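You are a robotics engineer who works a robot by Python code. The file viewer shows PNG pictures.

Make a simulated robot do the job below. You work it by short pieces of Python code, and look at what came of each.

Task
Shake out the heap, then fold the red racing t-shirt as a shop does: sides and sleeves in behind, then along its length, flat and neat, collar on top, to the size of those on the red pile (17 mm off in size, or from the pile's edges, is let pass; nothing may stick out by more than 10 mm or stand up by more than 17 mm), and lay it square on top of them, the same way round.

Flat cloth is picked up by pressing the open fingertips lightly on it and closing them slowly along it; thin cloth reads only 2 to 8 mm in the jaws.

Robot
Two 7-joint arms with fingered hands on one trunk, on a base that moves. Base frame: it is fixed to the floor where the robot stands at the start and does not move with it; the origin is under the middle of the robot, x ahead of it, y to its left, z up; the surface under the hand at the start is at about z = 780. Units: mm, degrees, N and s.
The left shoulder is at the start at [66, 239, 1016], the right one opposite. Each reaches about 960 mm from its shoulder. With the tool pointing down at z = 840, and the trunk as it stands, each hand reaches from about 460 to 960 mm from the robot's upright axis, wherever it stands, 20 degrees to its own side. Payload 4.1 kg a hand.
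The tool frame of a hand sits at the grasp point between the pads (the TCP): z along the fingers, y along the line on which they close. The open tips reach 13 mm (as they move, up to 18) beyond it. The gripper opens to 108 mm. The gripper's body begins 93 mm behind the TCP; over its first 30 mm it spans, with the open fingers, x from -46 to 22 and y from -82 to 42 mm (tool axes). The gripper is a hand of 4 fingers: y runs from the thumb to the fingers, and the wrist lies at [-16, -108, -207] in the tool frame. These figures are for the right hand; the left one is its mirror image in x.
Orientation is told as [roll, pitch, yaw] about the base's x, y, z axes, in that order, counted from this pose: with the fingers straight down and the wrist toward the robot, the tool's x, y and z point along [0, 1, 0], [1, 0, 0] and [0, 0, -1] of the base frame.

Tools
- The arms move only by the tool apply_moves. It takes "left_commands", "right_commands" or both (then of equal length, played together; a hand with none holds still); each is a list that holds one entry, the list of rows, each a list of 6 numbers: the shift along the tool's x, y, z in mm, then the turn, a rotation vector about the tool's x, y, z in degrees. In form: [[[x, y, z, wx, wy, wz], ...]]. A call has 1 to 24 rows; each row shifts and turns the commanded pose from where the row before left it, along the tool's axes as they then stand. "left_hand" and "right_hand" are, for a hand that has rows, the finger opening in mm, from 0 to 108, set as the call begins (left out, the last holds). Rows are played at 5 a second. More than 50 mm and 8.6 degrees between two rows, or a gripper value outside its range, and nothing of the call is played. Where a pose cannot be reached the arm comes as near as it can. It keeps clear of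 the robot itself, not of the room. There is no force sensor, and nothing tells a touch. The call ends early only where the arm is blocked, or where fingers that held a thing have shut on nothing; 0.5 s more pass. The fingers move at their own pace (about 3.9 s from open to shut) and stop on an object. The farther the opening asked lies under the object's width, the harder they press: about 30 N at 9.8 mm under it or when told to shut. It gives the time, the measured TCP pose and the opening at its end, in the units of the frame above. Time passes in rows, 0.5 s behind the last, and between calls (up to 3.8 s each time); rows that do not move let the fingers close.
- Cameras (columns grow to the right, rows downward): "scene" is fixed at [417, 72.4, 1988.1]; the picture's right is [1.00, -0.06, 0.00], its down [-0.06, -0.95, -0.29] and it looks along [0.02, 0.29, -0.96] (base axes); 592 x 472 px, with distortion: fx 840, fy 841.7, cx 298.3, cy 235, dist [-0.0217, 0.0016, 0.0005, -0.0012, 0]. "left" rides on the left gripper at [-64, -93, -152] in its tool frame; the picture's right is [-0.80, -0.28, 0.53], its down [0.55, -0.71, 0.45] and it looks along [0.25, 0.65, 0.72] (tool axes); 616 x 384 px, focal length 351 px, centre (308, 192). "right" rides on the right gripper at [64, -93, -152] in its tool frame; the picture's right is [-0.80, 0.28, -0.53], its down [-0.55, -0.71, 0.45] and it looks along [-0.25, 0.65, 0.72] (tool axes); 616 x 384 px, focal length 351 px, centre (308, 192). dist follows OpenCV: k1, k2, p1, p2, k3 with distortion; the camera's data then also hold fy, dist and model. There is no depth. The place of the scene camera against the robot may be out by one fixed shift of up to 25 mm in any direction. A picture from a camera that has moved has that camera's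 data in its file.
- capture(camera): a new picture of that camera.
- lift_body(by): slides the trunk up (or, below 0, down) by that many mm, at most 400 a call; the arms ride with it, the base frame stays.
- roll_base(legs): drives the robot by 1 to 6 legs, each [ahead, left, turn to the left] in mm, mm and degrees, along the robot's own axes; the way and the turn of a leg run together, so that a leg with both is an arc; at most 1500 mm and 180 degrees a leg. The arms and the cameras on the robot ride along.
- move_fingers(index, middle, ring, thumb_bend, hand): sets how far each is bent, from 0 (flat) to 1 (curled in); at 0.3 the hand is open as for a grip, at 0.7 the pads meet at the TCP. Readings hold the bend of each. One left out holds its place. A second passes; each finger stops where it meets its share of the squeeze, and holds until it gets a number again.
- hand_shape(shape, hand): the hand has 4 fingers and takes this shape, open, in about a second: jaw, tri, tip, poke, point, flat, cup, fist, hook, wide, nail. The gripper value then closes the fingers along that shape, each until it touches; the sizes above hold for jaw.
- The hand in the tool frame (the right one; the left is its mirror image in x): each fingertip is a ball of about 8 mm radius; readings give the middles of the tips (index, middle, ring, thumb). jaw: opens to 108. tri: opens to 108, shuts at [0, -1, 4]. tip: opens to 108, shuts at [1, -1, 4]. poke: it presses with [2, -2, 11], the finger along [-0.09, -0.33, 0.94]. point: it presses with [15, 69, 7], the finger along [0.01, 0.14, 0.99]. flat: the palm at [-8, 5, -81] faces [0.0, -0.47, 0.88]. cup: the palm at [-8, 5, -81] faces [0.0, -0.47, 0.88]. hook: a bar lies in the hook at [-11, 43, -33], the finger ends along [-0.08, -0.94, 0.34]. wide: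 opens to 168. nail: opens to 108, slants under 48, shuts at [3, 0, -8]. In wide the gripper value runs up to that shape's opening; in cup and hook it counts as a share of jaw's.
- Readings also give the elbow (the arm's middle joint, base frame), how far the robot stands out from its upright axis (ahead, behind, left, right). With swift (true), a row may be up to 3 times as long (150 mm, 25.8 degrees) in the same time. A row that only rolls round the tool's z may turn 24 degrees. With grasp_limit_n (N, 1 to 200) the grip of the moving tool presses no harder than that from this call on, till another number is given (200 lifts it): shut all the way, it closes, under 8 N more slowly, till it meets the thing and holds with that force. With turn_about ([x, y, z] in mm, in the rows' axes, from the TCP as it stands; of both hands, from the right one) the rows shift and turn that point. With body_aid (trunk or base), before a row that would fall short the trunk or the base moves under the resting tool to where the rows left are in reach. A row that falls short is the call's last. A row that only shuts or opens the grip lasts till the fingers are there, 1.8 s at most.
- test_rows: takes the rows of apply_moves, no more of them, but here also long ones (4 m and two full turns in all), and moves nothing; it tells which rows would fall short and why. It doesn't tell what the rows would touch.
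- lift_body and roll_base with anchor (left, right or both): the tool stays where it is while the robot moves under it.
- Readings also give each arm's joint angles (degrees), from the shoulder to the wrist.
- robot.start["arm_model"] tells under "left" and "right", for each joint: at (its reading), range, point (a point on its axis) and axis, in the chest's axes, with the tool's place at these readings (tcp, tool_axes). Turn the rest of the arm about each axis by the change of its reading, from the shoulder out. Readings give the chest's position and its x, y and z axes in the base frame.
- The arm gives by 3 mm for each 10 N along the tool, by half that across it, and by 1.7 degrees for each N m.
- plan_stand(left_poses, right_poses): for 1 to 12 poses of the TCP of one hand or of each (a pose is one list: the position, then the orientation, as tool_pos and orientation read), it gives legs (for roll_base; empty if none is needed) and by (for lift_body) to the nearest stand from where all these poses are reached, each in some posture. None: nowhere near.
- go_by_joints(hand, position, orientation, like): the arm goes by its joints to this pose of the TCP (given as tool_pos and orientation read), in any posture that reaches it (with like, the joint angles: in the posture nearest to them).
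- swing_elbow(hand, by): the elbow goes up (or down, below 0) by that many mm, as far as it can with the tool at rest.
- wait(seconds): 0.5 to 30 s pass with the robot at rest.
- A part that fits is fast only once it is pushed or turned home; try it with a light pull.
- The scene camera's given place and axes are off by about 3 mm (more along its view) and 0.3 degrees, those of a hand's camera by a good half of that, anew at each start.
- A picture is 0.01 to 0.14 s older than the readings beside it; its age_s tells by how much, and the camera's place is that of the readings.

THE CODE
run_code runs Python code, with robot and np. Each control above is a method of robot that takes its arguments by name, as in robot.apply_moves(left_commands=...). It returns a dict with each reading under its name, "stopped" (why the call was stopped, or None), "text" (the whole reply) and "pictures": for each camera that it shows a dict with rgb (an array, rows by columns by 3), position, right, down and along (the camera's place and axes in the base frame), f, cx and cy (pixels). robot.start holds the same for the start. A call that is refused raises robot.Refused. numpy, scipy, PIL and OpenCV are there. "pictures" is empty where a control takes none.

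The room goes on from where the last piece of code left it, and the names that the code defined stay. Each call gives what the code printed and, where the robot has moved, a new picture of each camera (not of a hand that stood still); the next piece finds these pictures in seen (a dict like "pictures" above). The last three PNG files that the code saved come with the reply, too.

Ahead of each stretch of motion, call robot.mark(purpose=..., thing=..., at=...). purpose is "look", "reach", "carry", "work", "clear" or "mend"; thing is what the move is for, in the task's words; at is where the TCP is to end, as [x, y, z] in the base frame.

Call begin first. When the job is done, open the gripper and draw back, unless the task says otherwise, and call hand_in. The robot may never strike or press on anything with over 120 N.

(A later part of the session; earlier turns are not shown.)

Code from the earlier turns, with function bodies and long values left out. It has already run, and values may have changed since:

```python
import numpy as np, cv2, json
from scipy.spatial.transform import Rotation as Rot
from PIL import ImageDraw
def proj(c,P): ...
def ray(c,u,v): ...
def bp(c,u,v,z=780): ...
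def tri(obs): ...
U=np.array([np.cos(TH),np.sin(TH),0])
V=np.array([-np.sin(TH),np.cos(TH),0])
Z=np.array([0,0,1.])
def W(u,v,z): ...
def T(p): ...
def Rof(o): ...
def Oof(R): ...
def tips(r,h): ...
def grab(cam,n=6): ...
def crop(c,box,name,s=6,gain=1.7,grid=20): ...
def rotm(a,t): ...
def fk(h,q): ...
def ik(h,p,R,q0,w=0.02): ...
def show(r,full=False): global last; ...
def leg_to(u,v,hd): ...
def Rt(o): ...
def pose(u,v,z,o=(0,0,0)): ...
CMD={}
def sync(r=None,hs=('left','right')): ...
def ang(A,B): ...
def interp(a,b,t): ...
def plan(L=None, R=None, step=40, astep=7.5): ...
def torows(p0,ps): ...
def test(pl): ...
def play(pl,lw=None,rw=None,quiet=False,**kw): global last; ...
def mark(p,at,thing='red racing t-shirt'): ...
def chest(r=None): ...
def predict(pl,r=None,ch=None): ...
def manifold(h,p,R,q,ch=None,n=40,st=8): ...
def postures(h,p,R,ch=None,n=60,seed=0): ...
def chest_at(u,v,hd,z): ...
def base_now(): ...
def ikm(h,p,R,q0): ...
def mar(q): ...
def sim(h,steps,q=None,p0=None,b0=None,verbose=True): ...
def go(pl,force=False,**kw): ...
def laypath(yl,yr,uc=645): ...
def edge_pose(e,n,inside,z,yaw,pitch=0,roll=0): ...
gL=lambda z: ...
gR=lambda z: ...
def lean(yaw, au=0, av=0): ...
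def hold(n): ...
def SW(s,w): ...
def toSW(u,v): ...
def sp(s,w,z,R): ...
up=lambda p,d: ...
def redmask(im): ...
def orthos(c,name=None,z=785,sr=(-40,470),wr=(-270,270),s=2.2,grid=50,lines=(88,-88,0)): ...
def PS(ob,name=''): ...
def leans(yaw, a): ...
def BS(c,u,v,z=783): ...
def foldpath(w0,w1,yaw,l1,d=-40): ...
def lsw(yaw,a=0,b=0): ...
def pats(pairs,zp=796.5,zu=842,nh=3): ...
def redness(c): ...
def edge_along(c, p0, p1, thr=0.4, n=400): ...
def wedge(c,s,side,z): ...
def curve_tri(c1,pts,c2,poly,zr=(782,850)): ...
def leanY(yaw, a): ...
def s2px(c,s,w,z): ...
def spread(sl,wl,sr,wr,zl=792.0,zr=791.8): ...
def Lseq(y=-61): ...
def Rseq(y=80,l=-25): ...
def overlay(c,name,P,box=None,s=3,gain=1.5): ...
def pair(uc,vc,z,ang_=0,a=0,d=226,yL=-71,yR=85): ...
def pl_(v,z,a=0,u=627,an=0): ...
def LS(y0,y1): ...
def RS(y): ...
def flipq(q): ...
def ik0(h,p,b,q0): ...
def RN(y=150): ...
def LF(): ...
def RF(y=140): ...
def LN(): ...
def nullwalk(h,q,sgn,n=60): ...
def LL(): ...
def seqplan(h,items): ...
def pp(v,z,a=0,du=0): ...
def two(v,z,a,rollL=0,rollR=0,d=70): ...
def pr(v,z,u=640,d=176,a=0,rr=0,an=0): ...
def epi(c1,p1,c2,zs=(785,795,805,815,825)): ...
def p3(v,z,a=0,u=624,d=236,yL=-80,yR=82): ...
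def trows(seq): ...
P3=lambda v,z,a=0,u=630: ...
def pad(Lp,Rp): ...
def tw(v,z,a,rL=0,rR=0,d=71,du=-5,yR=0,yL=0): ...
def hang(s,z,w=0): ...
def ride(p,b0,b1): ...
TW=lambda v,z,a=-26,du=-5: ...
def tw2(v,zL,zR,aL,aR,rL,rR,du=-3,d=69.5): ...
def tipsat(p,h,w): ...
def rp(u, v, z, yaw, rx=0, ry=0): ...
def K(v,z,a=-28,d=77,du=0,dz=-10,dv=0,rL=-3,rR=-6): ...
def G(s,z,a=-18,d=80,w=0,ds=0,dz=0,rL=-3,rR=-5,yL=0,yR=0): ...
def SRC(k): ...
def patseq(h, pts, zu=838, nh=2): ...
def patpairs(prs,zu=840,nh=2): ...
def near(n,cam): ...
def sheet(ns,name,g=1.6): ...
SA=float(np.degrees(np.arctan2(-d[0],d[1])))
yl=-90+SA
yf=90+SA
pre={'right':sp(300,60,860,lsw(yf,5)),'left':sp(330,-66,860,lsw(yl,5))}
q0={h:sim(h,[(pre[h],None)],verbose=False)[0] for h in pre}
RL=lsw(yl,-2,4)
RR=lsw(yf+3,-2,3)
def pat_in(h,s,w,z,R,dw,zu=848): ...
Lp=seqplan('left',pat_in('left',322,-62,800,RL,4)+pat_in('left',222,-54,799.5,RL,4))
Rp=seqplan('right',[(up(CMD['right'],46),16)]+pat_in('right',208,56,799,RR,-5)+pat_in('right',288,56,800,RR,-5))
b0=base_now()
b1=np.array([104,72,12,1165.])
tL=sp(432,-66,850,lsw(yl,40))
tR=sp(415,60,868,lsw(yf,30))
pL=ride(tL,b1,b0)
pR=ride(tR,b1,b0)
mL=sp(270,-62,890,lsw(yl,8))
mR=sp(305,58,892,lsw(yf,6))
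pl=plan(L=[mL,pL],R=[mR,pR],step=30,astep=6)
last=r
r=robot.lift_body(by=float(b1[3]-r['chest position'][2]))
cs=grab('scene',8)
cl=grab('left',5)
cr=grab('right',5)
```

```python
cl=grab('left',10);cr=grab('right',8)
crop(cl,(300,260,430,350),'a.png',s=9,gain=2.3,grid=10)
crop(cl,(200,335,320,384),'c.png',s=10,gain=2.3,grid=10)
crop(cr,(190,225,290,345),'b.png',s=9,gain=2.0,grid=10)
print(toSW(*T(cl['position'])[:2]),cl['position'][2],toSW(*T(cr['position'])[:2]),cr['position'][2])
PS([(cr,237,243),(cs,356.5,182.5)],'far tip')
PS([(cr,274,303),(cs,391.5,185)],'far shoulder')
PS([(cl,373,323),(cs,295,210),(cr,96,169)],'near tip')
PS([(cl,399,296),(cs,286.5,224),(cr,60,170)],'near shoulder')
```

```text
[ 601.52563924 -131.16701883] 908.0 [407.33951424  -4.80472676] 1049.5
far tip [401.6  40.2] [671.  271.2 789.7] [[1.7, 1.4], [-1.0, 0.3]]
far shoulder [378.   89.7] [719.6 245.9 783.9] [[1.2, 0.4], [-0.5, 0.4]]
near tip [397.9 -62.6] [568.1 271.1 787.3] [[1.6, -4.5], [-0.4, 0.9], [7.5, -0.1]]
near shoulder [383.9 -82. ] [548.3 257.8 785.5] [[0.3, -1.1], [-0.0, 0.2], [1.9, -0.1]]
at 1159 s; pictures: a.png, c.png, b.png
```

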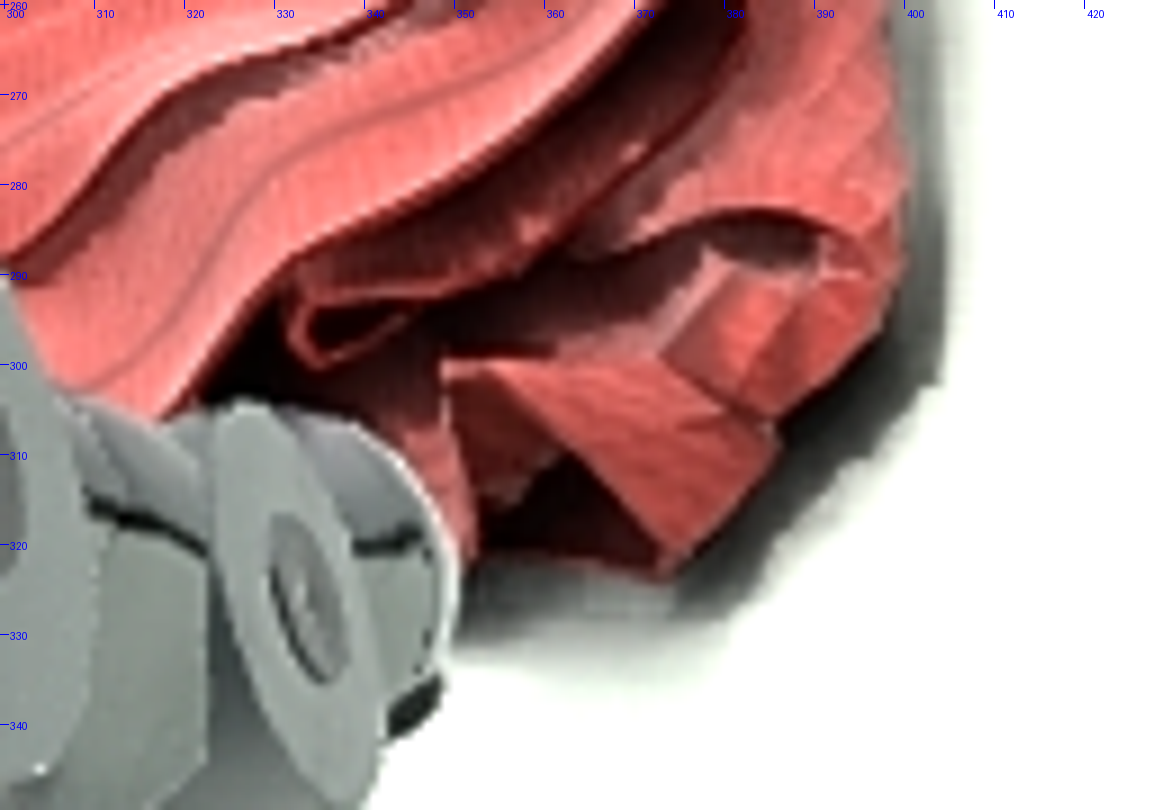

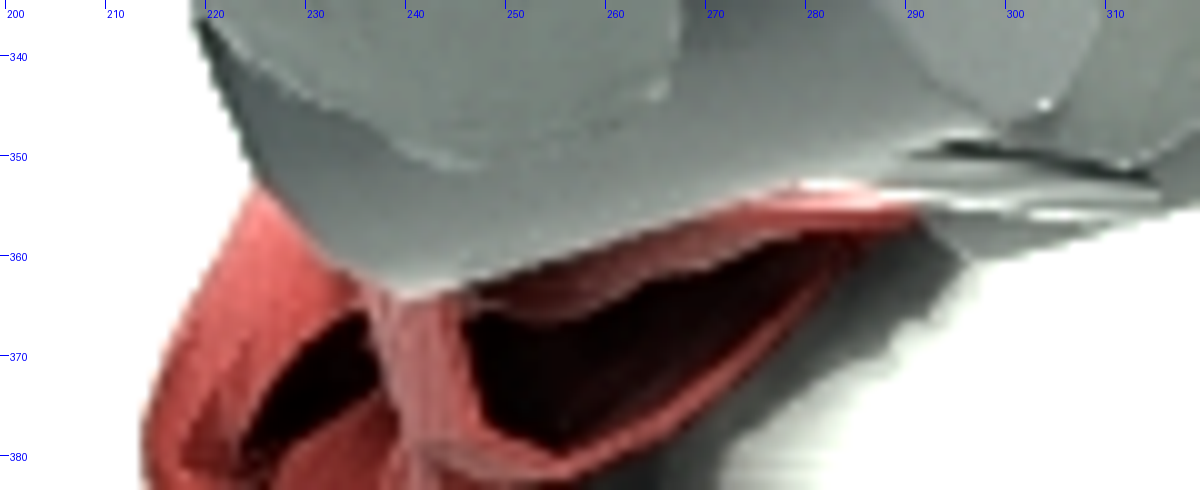

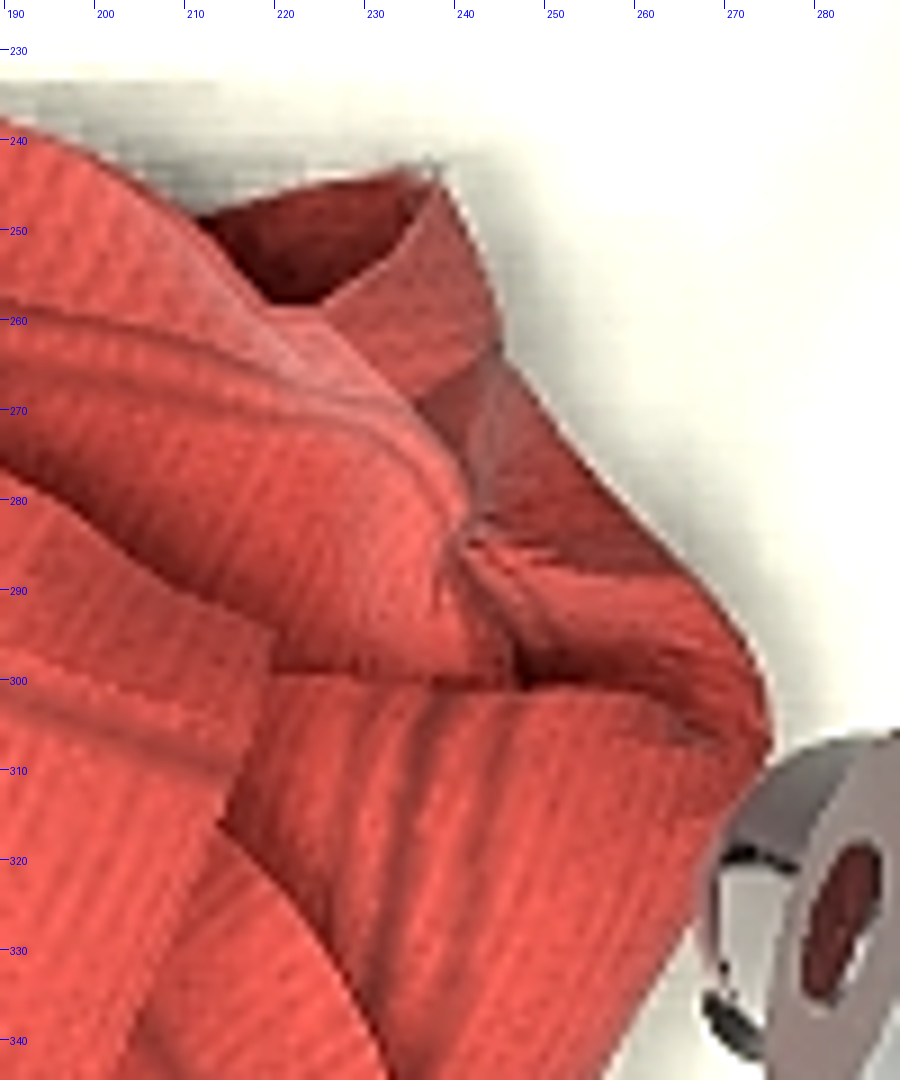

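```python
def epidraw(cA,pts,cB,name,box,s,zs=(782,790,798,806),gain=2.3):
    I=crop(cB,box,name,s=s,gain=gain,grid=10);d=ImageDraw.Draw(I)
    cols=[(0,0,255),(0,255,0),(255,255,0),(0,255,255),(255,0,255),(255,255,255)]
    for p in pts:
        P=[proj(cB,bp(cA,*p,z))[0] for z in zs];Q=[((x-box[0]+.5)*s,(y-box[1]+.5)*s) for x,y in P]
        d.line(Q,fill=(255,255,255))
        for q,cc in zip(Q,cols): d.ellipse([q[0]-3,q[1]-3,q[0]+3,q[1]+3],fill=cc)
        print(p,BS(cA,*p,795))
    I.save(name)
epidraw(cr,[(232,253),(222,258),(211,248),(200,242),(185,236),(224,245),(250,271),(265,288)],cl,'c.png',(200,320,330,384),9)
epidraw(cr,[(170,228),(150,218),(130,205),(116,192),(106,189)],cl,'a.png',(290,270,410,370),9)
```

```text
(232, 253) [394.  39.]
(222, 258) [388.  34.]
(211, 248) [390.  24.]
(200, 242) [390.  16.]
(185, 236) [388.   5.]
(224, 245) [396.  31.]
(250, 271) [390.  57.]
(265, 288) [385.  73.]
(170, 228) [388.  -6.]
(150, 218) [387. -20.]
(130, 205) [387. -35.]
(116, 192) [390. -47.]
(106, 189) [388. -53.]
at 1159 s; pictures: c.png, a.png
```

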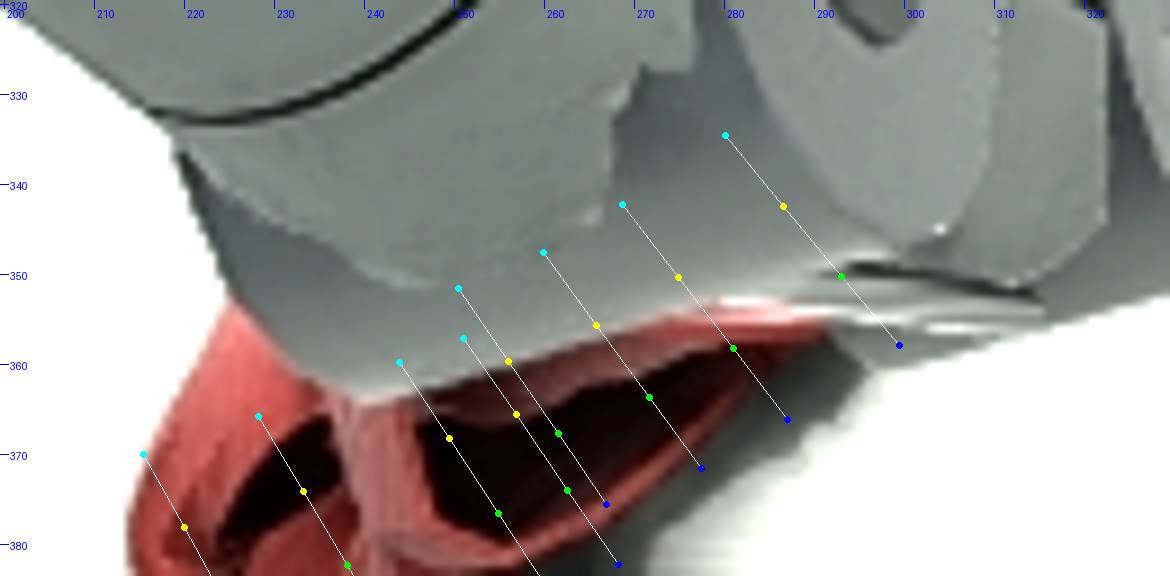

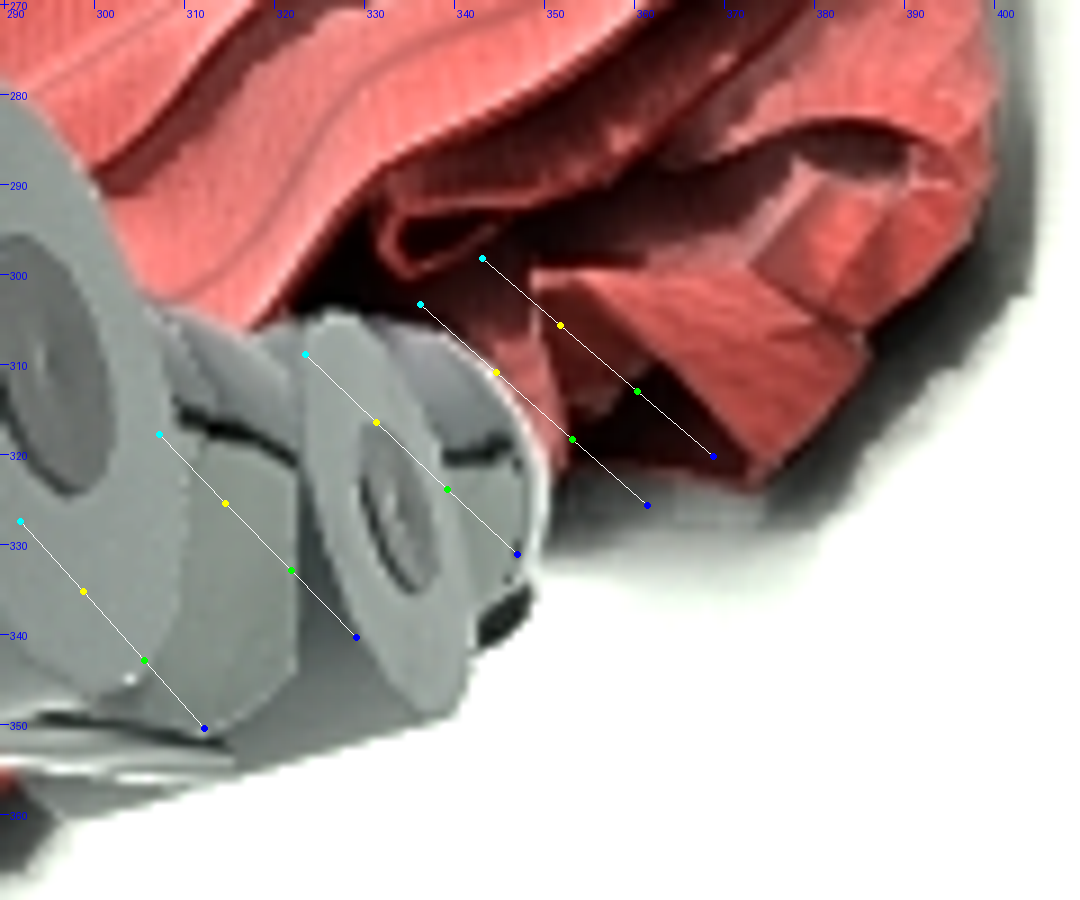

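```python
def tilt(yaw,a,b=0):
    # tool at yaw; upper end leaned by a toward the +s side along its own closing line, then by b toward +w
    Rz=lean(yaw);y=Rz[:,1];t=np.radians(SA);S_=-np.sin(t)*U+np.cos(t)*V
    d=y if y@S_>0 else -y
    R=Rot.from_rotvec(np.radians(a)*np.cross(Z,d)).as_matrix()@Rz
    return Rot.from_rotvec(np.radians(b)*S_).as_matrix()@R
def tipsw(p,h,o):
    t=np.array([[9,8+o*53/108,4],[-10,8+o*54/108,4],[-28,8+o*54/108,0],[1-8*o/108,-9-o*52/108,3-o/108]],float)
    if h=='left': t[:,0]*=-1
    X=[T(p[0]+p[1]@x) for x in t];return [[*toSW(x[0],x[1]).round(0).tolist(),round(float(x[2]),1)] for x in X]
print(np.abs(tilt(yl,40)-lsw(yl,40)).max(),np.abs(tilt(yf,0,10)-lsw(yf,0,10)).max())
GR=sp(384,-6,792.4,tilt(yf,-1,-1));HLs=sp(440,-92,848,tilt(yl+10,44,-3))
print(tipsw(GR,'right',22),tipsw(HLs,'left',64))
pl=plan(L=[sp(438,-84,850,tilt(yl+6,42,-2)),HLs],R=[sp(398,36,866,tilt(yf,14)),up(GR,40)],step=16,astep=5);predict(pl)
mark('reach',GR)
r=go(pl,lw=64,rw=22)
cs=grab('scene',4);cl=grab('left',4);cr=grab('right',4)
overlay(cr,'b.png',tips(last,'right')-Z*40,box=(120,130,400,384),s=4,gain=1.8)
crop(cl,(150,150,450,384),'c.png',s=4,gain=1.9)
```

```text
3.3306690738754696e-16 2.0816681711721685e-17
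[[403.0, -15.0, 788.6], [403.0, 4.0, 788.9], [403.0, 22.0, 793.2], [364.0, -5.0, 789.3]] [[408.0, -97.0, 872.3], [411.0, -78.0, 873.7], [417.0, -61.0, 877.5], [467.0, -91.0, 818.6]]
left q [ 26.  61. -55.  96. -24.  54.  66.] elbow [216. 652. 997.] vmax 652.0 zmin 997.0 err 0.0
right q [  99.   31. -122.   93.  -47.    6.  147.] elbow [ 624. -114. 1250.] vmax 3.0 zmin 1250.0 err 0.0
t=1161.2 stopped=None
 left: uvz=[539.9 314.2 847.6] rpy_t=[  4.1 -44.3 -84.9] w=63.4 q=[26.4, 61.3, -55.2, 97.0, -24.3, 53.8, 66.4] el=[213. 654. 999.]
 right: uvz=[624.4 255.7 831.7] rpy_t=[-1.2 -1.  88. ] w=23.0 q=[99.8, 31.4, -123.0, 93.9, -46.9, 5.3, 147.0] el=[ 621. -113. 1255.]
 base uv=[105.  64.] hd=11.9 chest z=1165.5
 err {'left': [-0.3, 0.1, -0.4], 'right': [0.1, 0.5, -0.7]}
at 1161 s; pictures: scene, right, left, b.png, c.png
```

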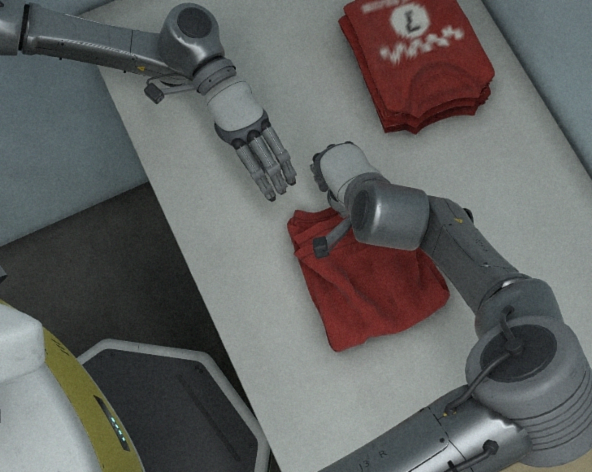

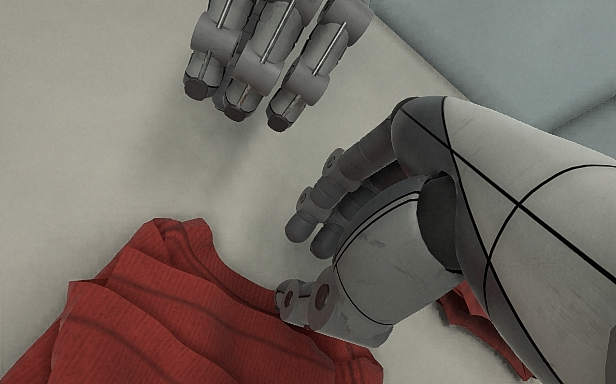

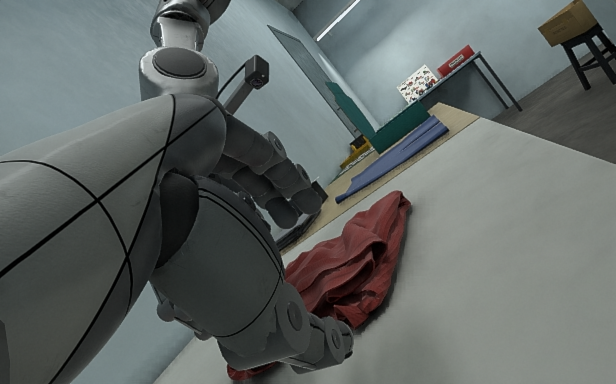

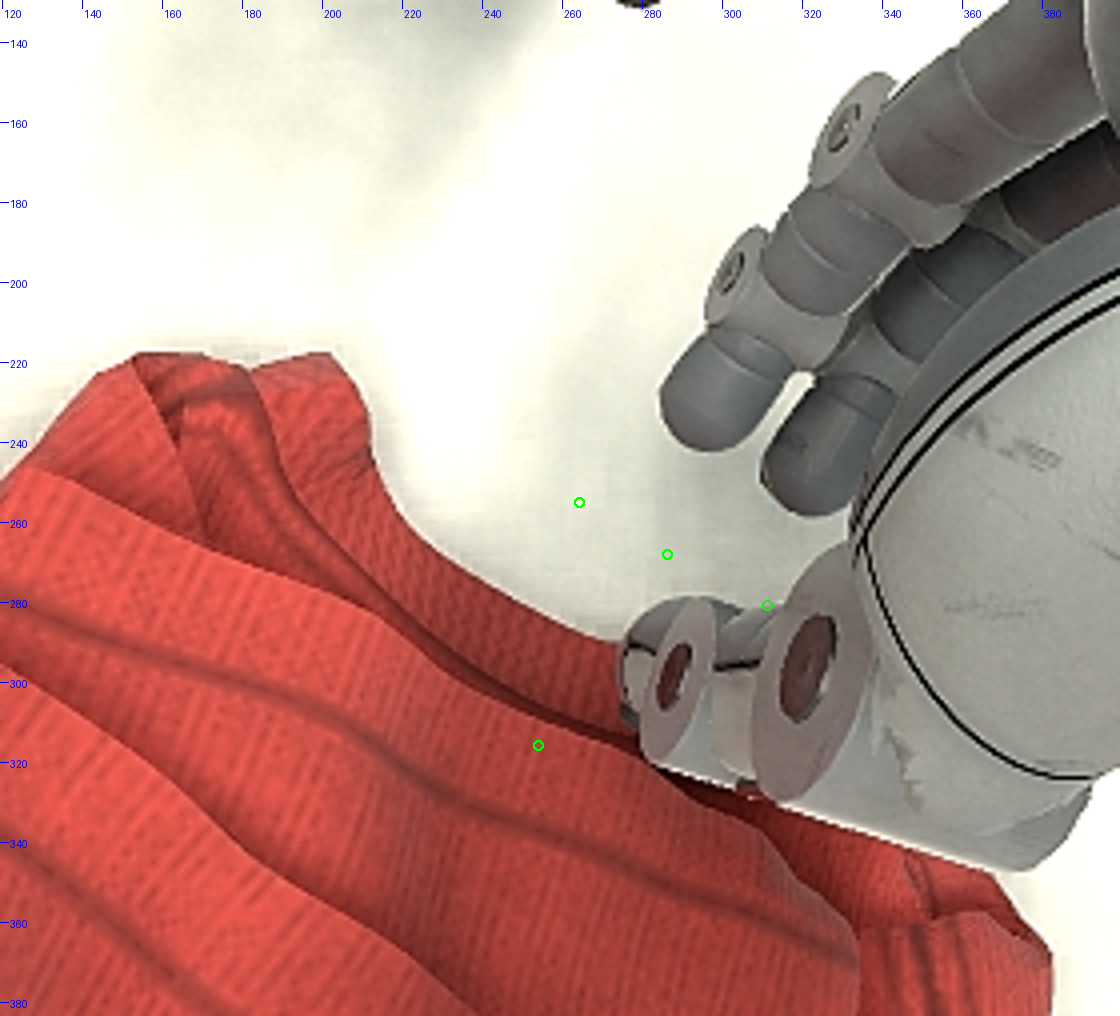

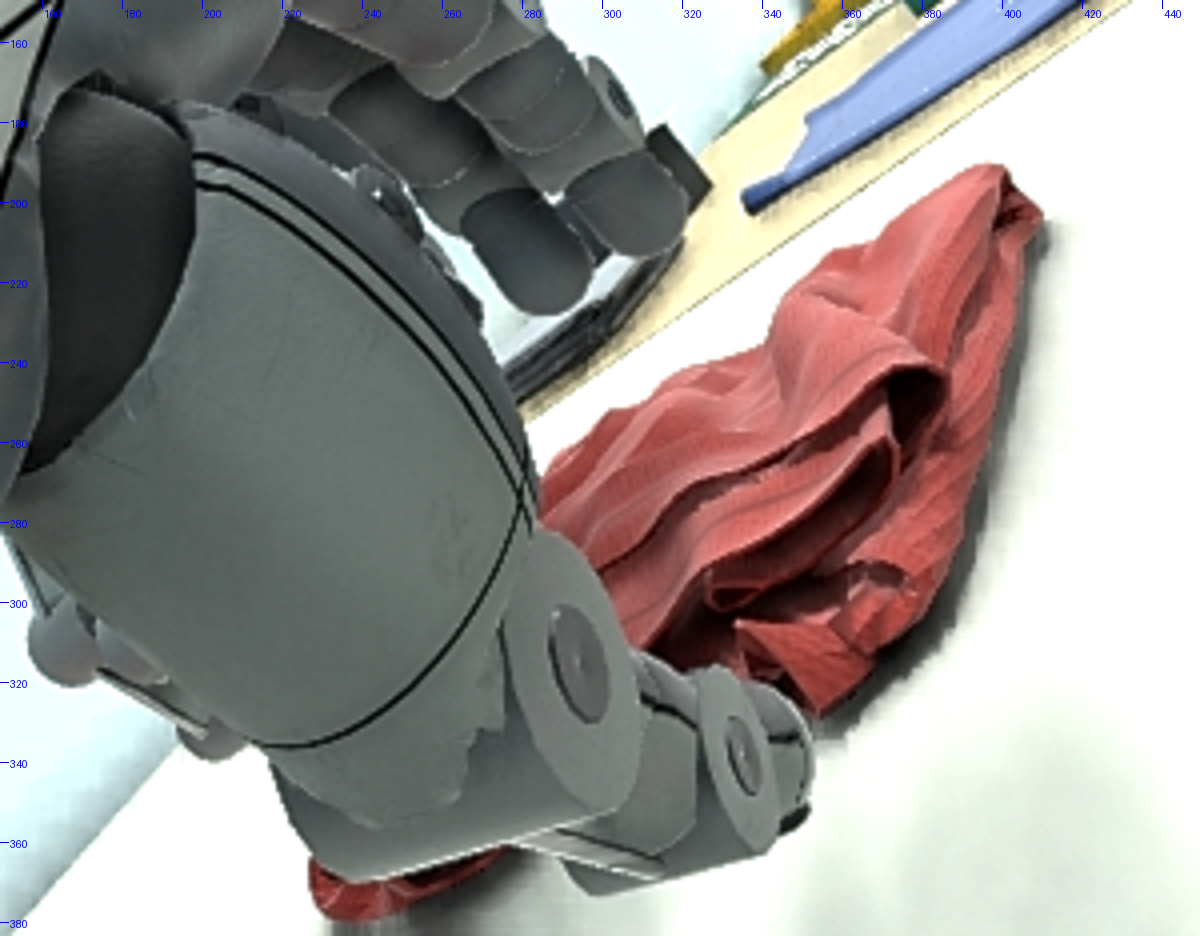

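```python
GR=sp(383,-6,792.4,tilt(yf,-1,-1));GR2=sp(377,-6,792.4,tilt(yf,-1,-1))
mark('reach',GR)
go({'right':seqplan('right',[(up(GR,22),10),(up(GR,10),6),(GR,4)])},quiet=True)
play({'right':seqplan('right',[(GR2,1.5),(None,3)])},rw=0,quiet=True)
Rw=[sp(377,-6,806,tilt(yf,2,0)),sp(373,-5,830,tilt(yf,8,3)),sp(362,-2,858,tilt(yf,14,7))]
mark('work',Rw[-1])
pl=plan(R=Rw,step=[7,10,11]);predict(pl)
r=go(pl)
cs=grab('scene',4);cl=grab('left',5);cr=grab('right',4)
crop(cr,(60,130,420,384),'b.png',s=3.2,gain=1.8)
crop(cl,(190,170,450,384),'c.png',s=4.5,gain=1.9)
```

```text
right q [ 103.   29. -122.   85.  -38.   29.  145.] elbow [ 616.  -92. 1273.] vmax -92.0 zmin 1227.0 err 0.0
t=1167.5 stopped=None
 left: uvz=[540.  314.3 847.6] rpy_t=[  4.1 -44.3 -84.9] w=63.4 q=[26.5, 61.3, -55.2, 97.0, -24.3, 53.8, 66.5] el=[214. 653. 998.]
 right: uvz=[627.3 232.9 857.5] rpy_t=[ 7.2 13.9 89.7] w=0.0 q=[103.3, 29.6, -121.7, 86.6, -39.0, 28.8, 146.2] el=[ 615.  -94. 1276.]
 base uv=[105.  64.] hd=11.9 chest z=1165.2
 err {'right': [-0.1, -0.2, -0.5]}
at 1168 s; pictures: scene, right, b.png, c.png
```

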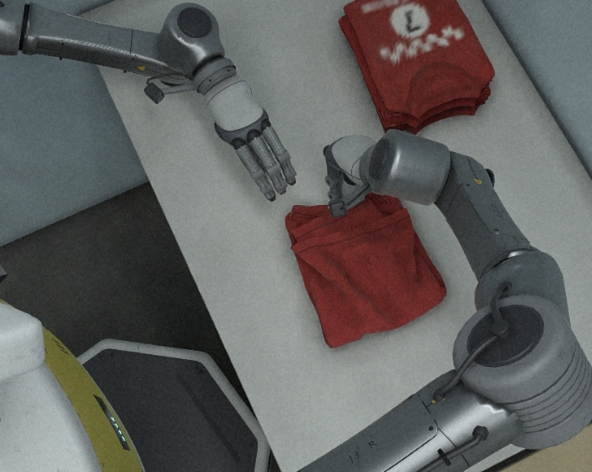

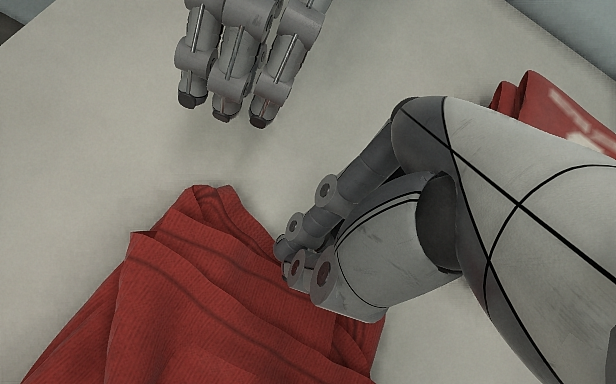

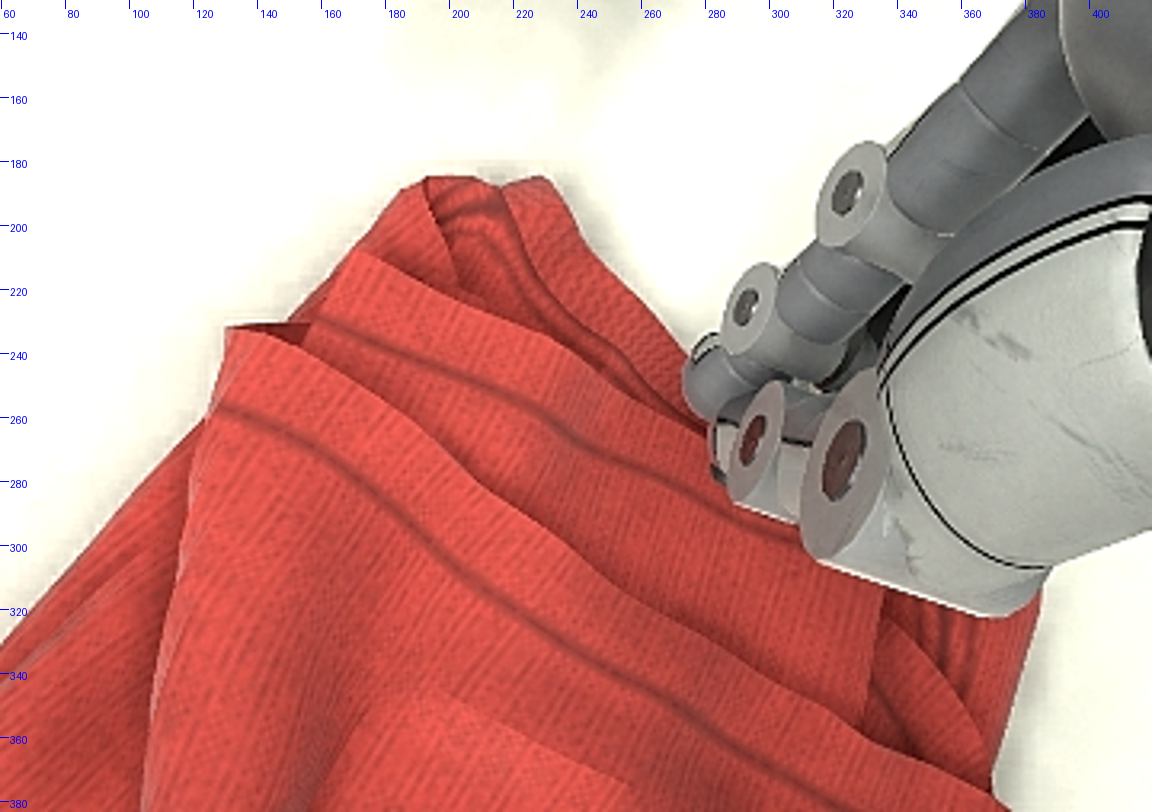

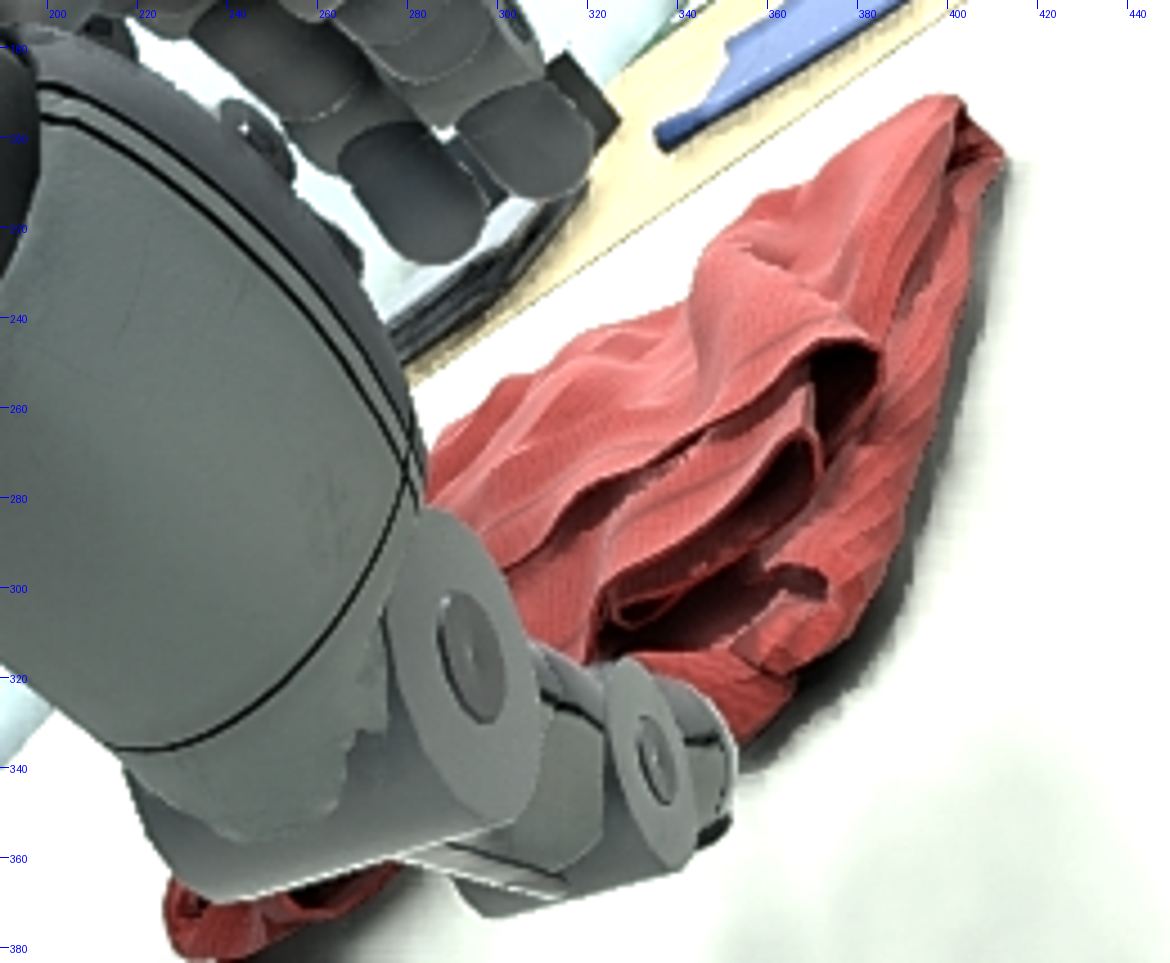

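```python
cs=grab('scene',10);cl=grab('left',8);cr=grab('right',8)
print(orthos(cs,'a.png',z=795,sr=(130,450),wr=(-130,130),s=3.6,lines=(88,-88,0)))
print(last['right_fingertips'],last['right_bend'])
for p in [(229,185),(240,203),(255,221),(272,241),(193,185),(170,208),(250,243),(280,264),(335,315),(383,317),(131,232),(328,356)]: print(p,[BS(cr,*p,z).tolist() for z in (785,795,805)])
epidraw(cr,[(229,185),(240,203),(255,221),(272,241)],cl,'c.png',(280,270,400,380),9)
crop(cl,(215,345,315,384),'b.png',s=10,gain=2.3,grid=10)
```

```text
{190: (-99, 86), 220: (-98, 93), 250: (-95, 89), 280: (-96, 88), 310: (-92, 90), 340: (-90, 87), 370: (-85, 61), 400: (-66, -51)}
[[10.2, 4.9, 4.6], [-10.5, -3.8, 0.2], [-27.3, 3.6, 0.2], [1.5, -4.2, 1.3]] [0.67, 0.73, 0.71, 0.72]
(229, 185) [[408.0, -61.0], [404.0, -61.0], [400.0, -60.0]]
(240, 203) [[400.0, -47.0], [397.0, -47.0], [393.0, -47.0]]
(255, 221) [[394.0, -31.0], [390.0, -32.0], [387.0, -32.0]]
(272, 241) [[387.0, -13.0], [384.0, -14.0], [381.0, -16.0]]
(193, 185) [[394.0, -83.0], [391.0, -81.0], [387.0, -80.0]]
(170, 208) [[371.0, -86.0], [369.0, -85.0], [366.0, -83.0]]
(250, 243) [[378.0, -26.0], [375.0, -27.0], [372.0, -28.0]]
(280, 264) [[375.0, 0.0], [372.0, -2.0], [370.0, -4.0]]
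(335, 315) [[362.0, 54.0], [360.0, 50.0], [358.0, 46.0]]
(383, 317) [[378.0, 91.0], [375.0, 85.0], [373.0, 80.0]]
(131, 232) [[345.0, -98.0], [344.0, -96.0], [342.0, -94.0]]
(328, 356) [[335.0, 60.0], [334.0, 56.0], [333.0, 51.0]]
(229, 185) [404. -61.]
(240, 203) [397. -47.]
(255, 221) [390. -32.]
(272, 241) [384. -14.]
at 1168 s; pictures: a.png, c.png, b.png
```

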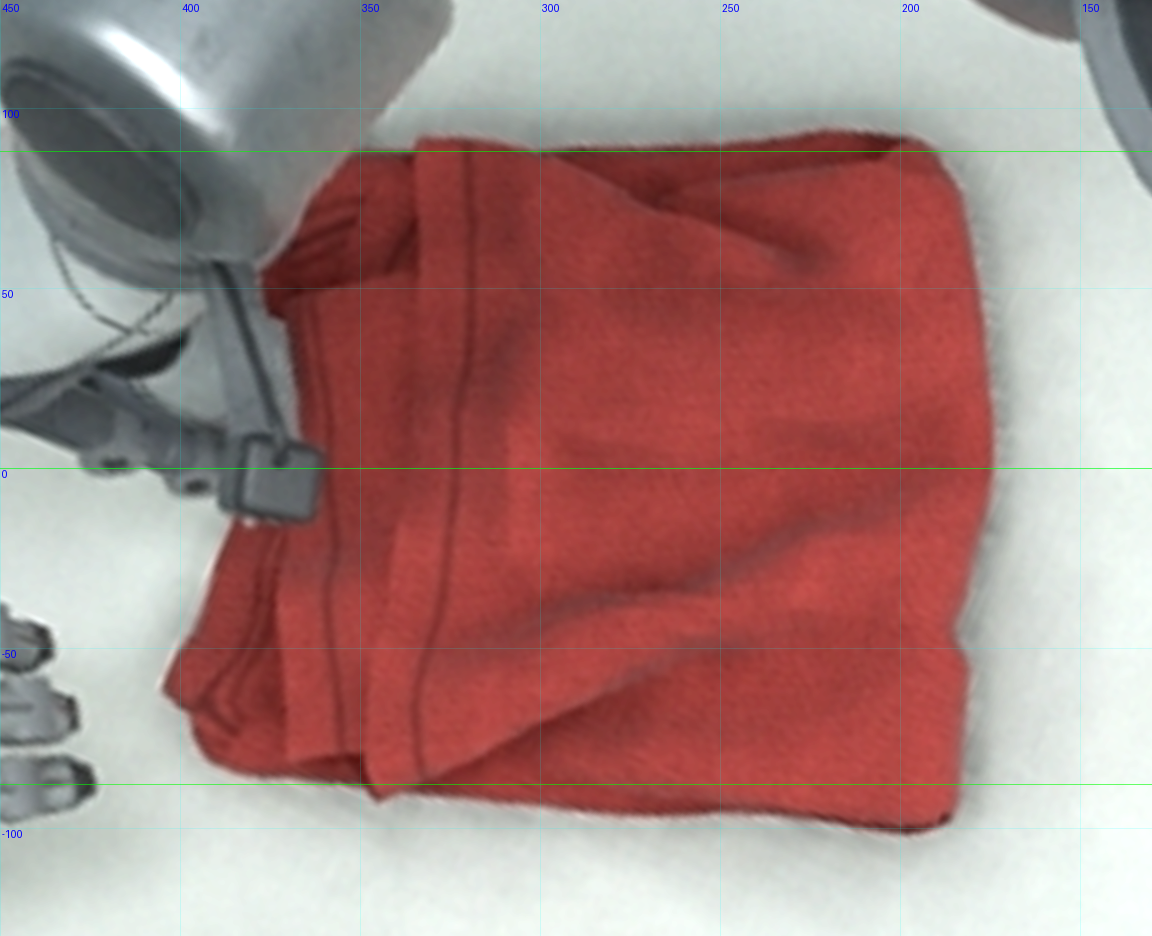

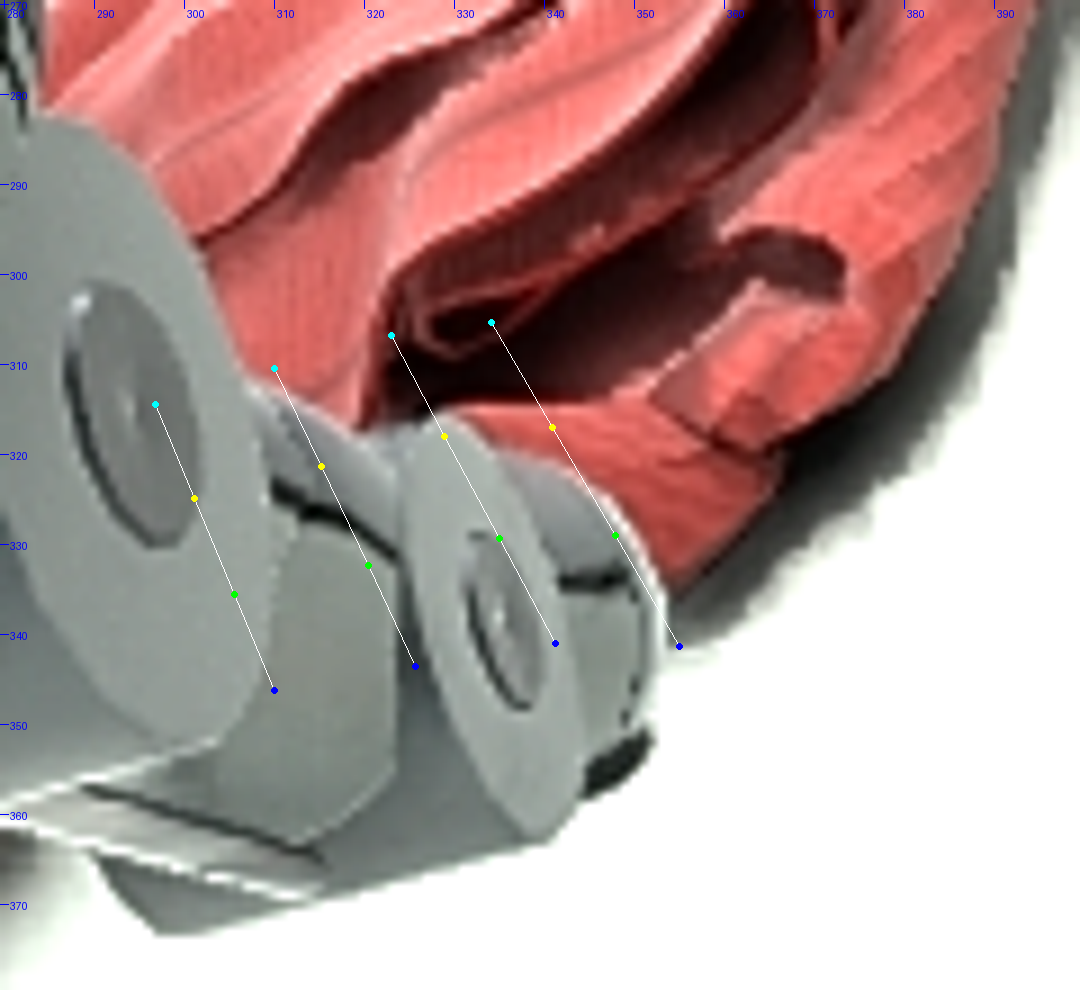

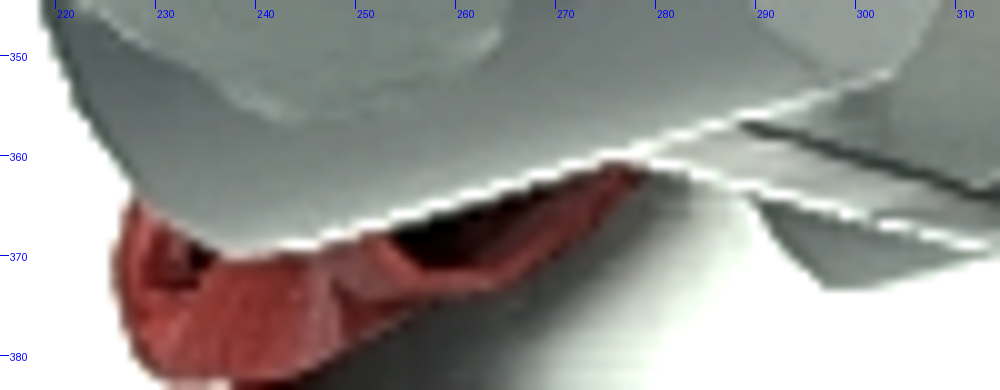

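```python
def PP(s,w,z): return sp(s,w,z,np.eye(3))[0]
for nm,(s_,w_) in dict(farTip=(404,39),farTip2=(398,39),farSh=(381,86),shMid=(392,62)).items():
    print(nm,[(z,proj(cl,PP(s_,w_,z))[0].round(0).tolist()) for z in (782,790,798,806)])
for p in [(264,373),(256,374),(248,378),(236,383),(278,361)]: print(p,[BS(cl,*p,z).tolist() for z in (782,790,798,806)])
```

```text
farTip [(782, [256.0, 384.0]), (790, [250.0, 377.0]), (798, [243.0, 369.0]), (806, [237.0, 361.0])]
farTip2 [(782, [259.0, 378.0]), (790, [253.0, 371.0]), (798, [247.0, 363.0]), (806, [240.0, 356.0])]
farSh [(782, [232.0, 381.0]), (790, [227.0, 374.0]), (798, [221.0, 367.0]), (806, [216.0, 361.0])]
shMid [(782, [244.0, 382.0]), (790, [238.0, 375.0]), (798, [232.0, 367.0]), (806, [226.0, 360.0])]
(264, 373) [[393.0, 36.0], [409.0, 19.0], [424.0, 2.0], [440.0, -14.0]]
(256, 374) [[389.0, 49.0], [405.0, 31.0], [421.0, 13.0], [436.0, -5.0]]
(248, 378) [[389.0, 59.0], [405.0, 40.0], [421.0, 22.0], [436.0, 3.0]]
(236, 383) [[387.0, 76.0], [403.0, 56.0], [419.0, 36.0], [435.0, 16.0]]
(278, 361) [[386.0, 24.0], [402.0, 8.0], [418.0, -8.0], [434.0, -24.0]]
at 1168 s; pictures: none, as the robot has not moved
```

```python
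GR=sp(377,-10,792.2,tilt(yf,0,-1));GR2=sp(361,-10,792.2,tilt(yf,0,-1))
mark('mend',GR)
go({'right':seqplan('right',[(sp(372,-8,838,tilt(yf,4,1)),8),(up(GR,22),12),(up(GR,10),6),(GR,4)])},rw=35,quiet=True)
print([[*toSW(*T(t)[:2]).round(0),T(t)[2].round(1)] for t in tips(last,'right')])
play({'right':seqplan('right',[(GR2,2.7),(None,3)])},rw=0,quiet=True)
Rw=[sp(362,-10,806,tilt(yf,2,0)),sp(360,-9,830,tilt(yf,8,3))]
mark('work',Rw[-1])
r=go(plan(R=Rw,step=[7,10]))
print(last['right_fingertips'])
cs=grab('scene',4);cl=grab('left',5);cr=grab('right',4)
crop(cr,(60,130,420,384),'b.png',s=3.2,gain=1.8)
crop(cl,(190,170,450,384),'c.png',s=4.5,gain=1.9)
```

```text
[[np.float64(402.0), np.float64(-19.0), np.float64(790.8)], [np.float64(401.0), np.float64(-0.0), np.float64(789.5)], [np.float64(402.0), np.float64(18.0), np.float64(794.6)], [np.float64(350.0), np.float64(-8.0), np.float64(792.3)]]
t=1174.5 stopped=None
 left: uvz=[539.9 314.4 847.7] rpy_t=[  4.1 -44.3 -84.9] w=63.4 q=[26.5, 61.3, -55.2, 97.0, -24.3, 53.8, 66.5] el=[214. 653. 998.]
 right: uvz=[620.  230.5 829.6] rpy_t=[ 2.9  8.1 88.3] w=0.0 q=[101.4, 30.8, -123.5, 91.7, -45.4, 16.5, 149.1] el=[ 618. -106. 1265.]
 base uv=[105.  64.] hd=11.9 chest z=1165.3
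 err {'right': [-0.4, -0.8, -0.4]}
[[10.8, 5.1, 5.1], [-10.8, 0.2, 4.5], [-27.7, 0.7, 1.4], [2.2, -1.2, 2.3]]
at 1175 s; pictures: scene, right, b.png, c.png
```

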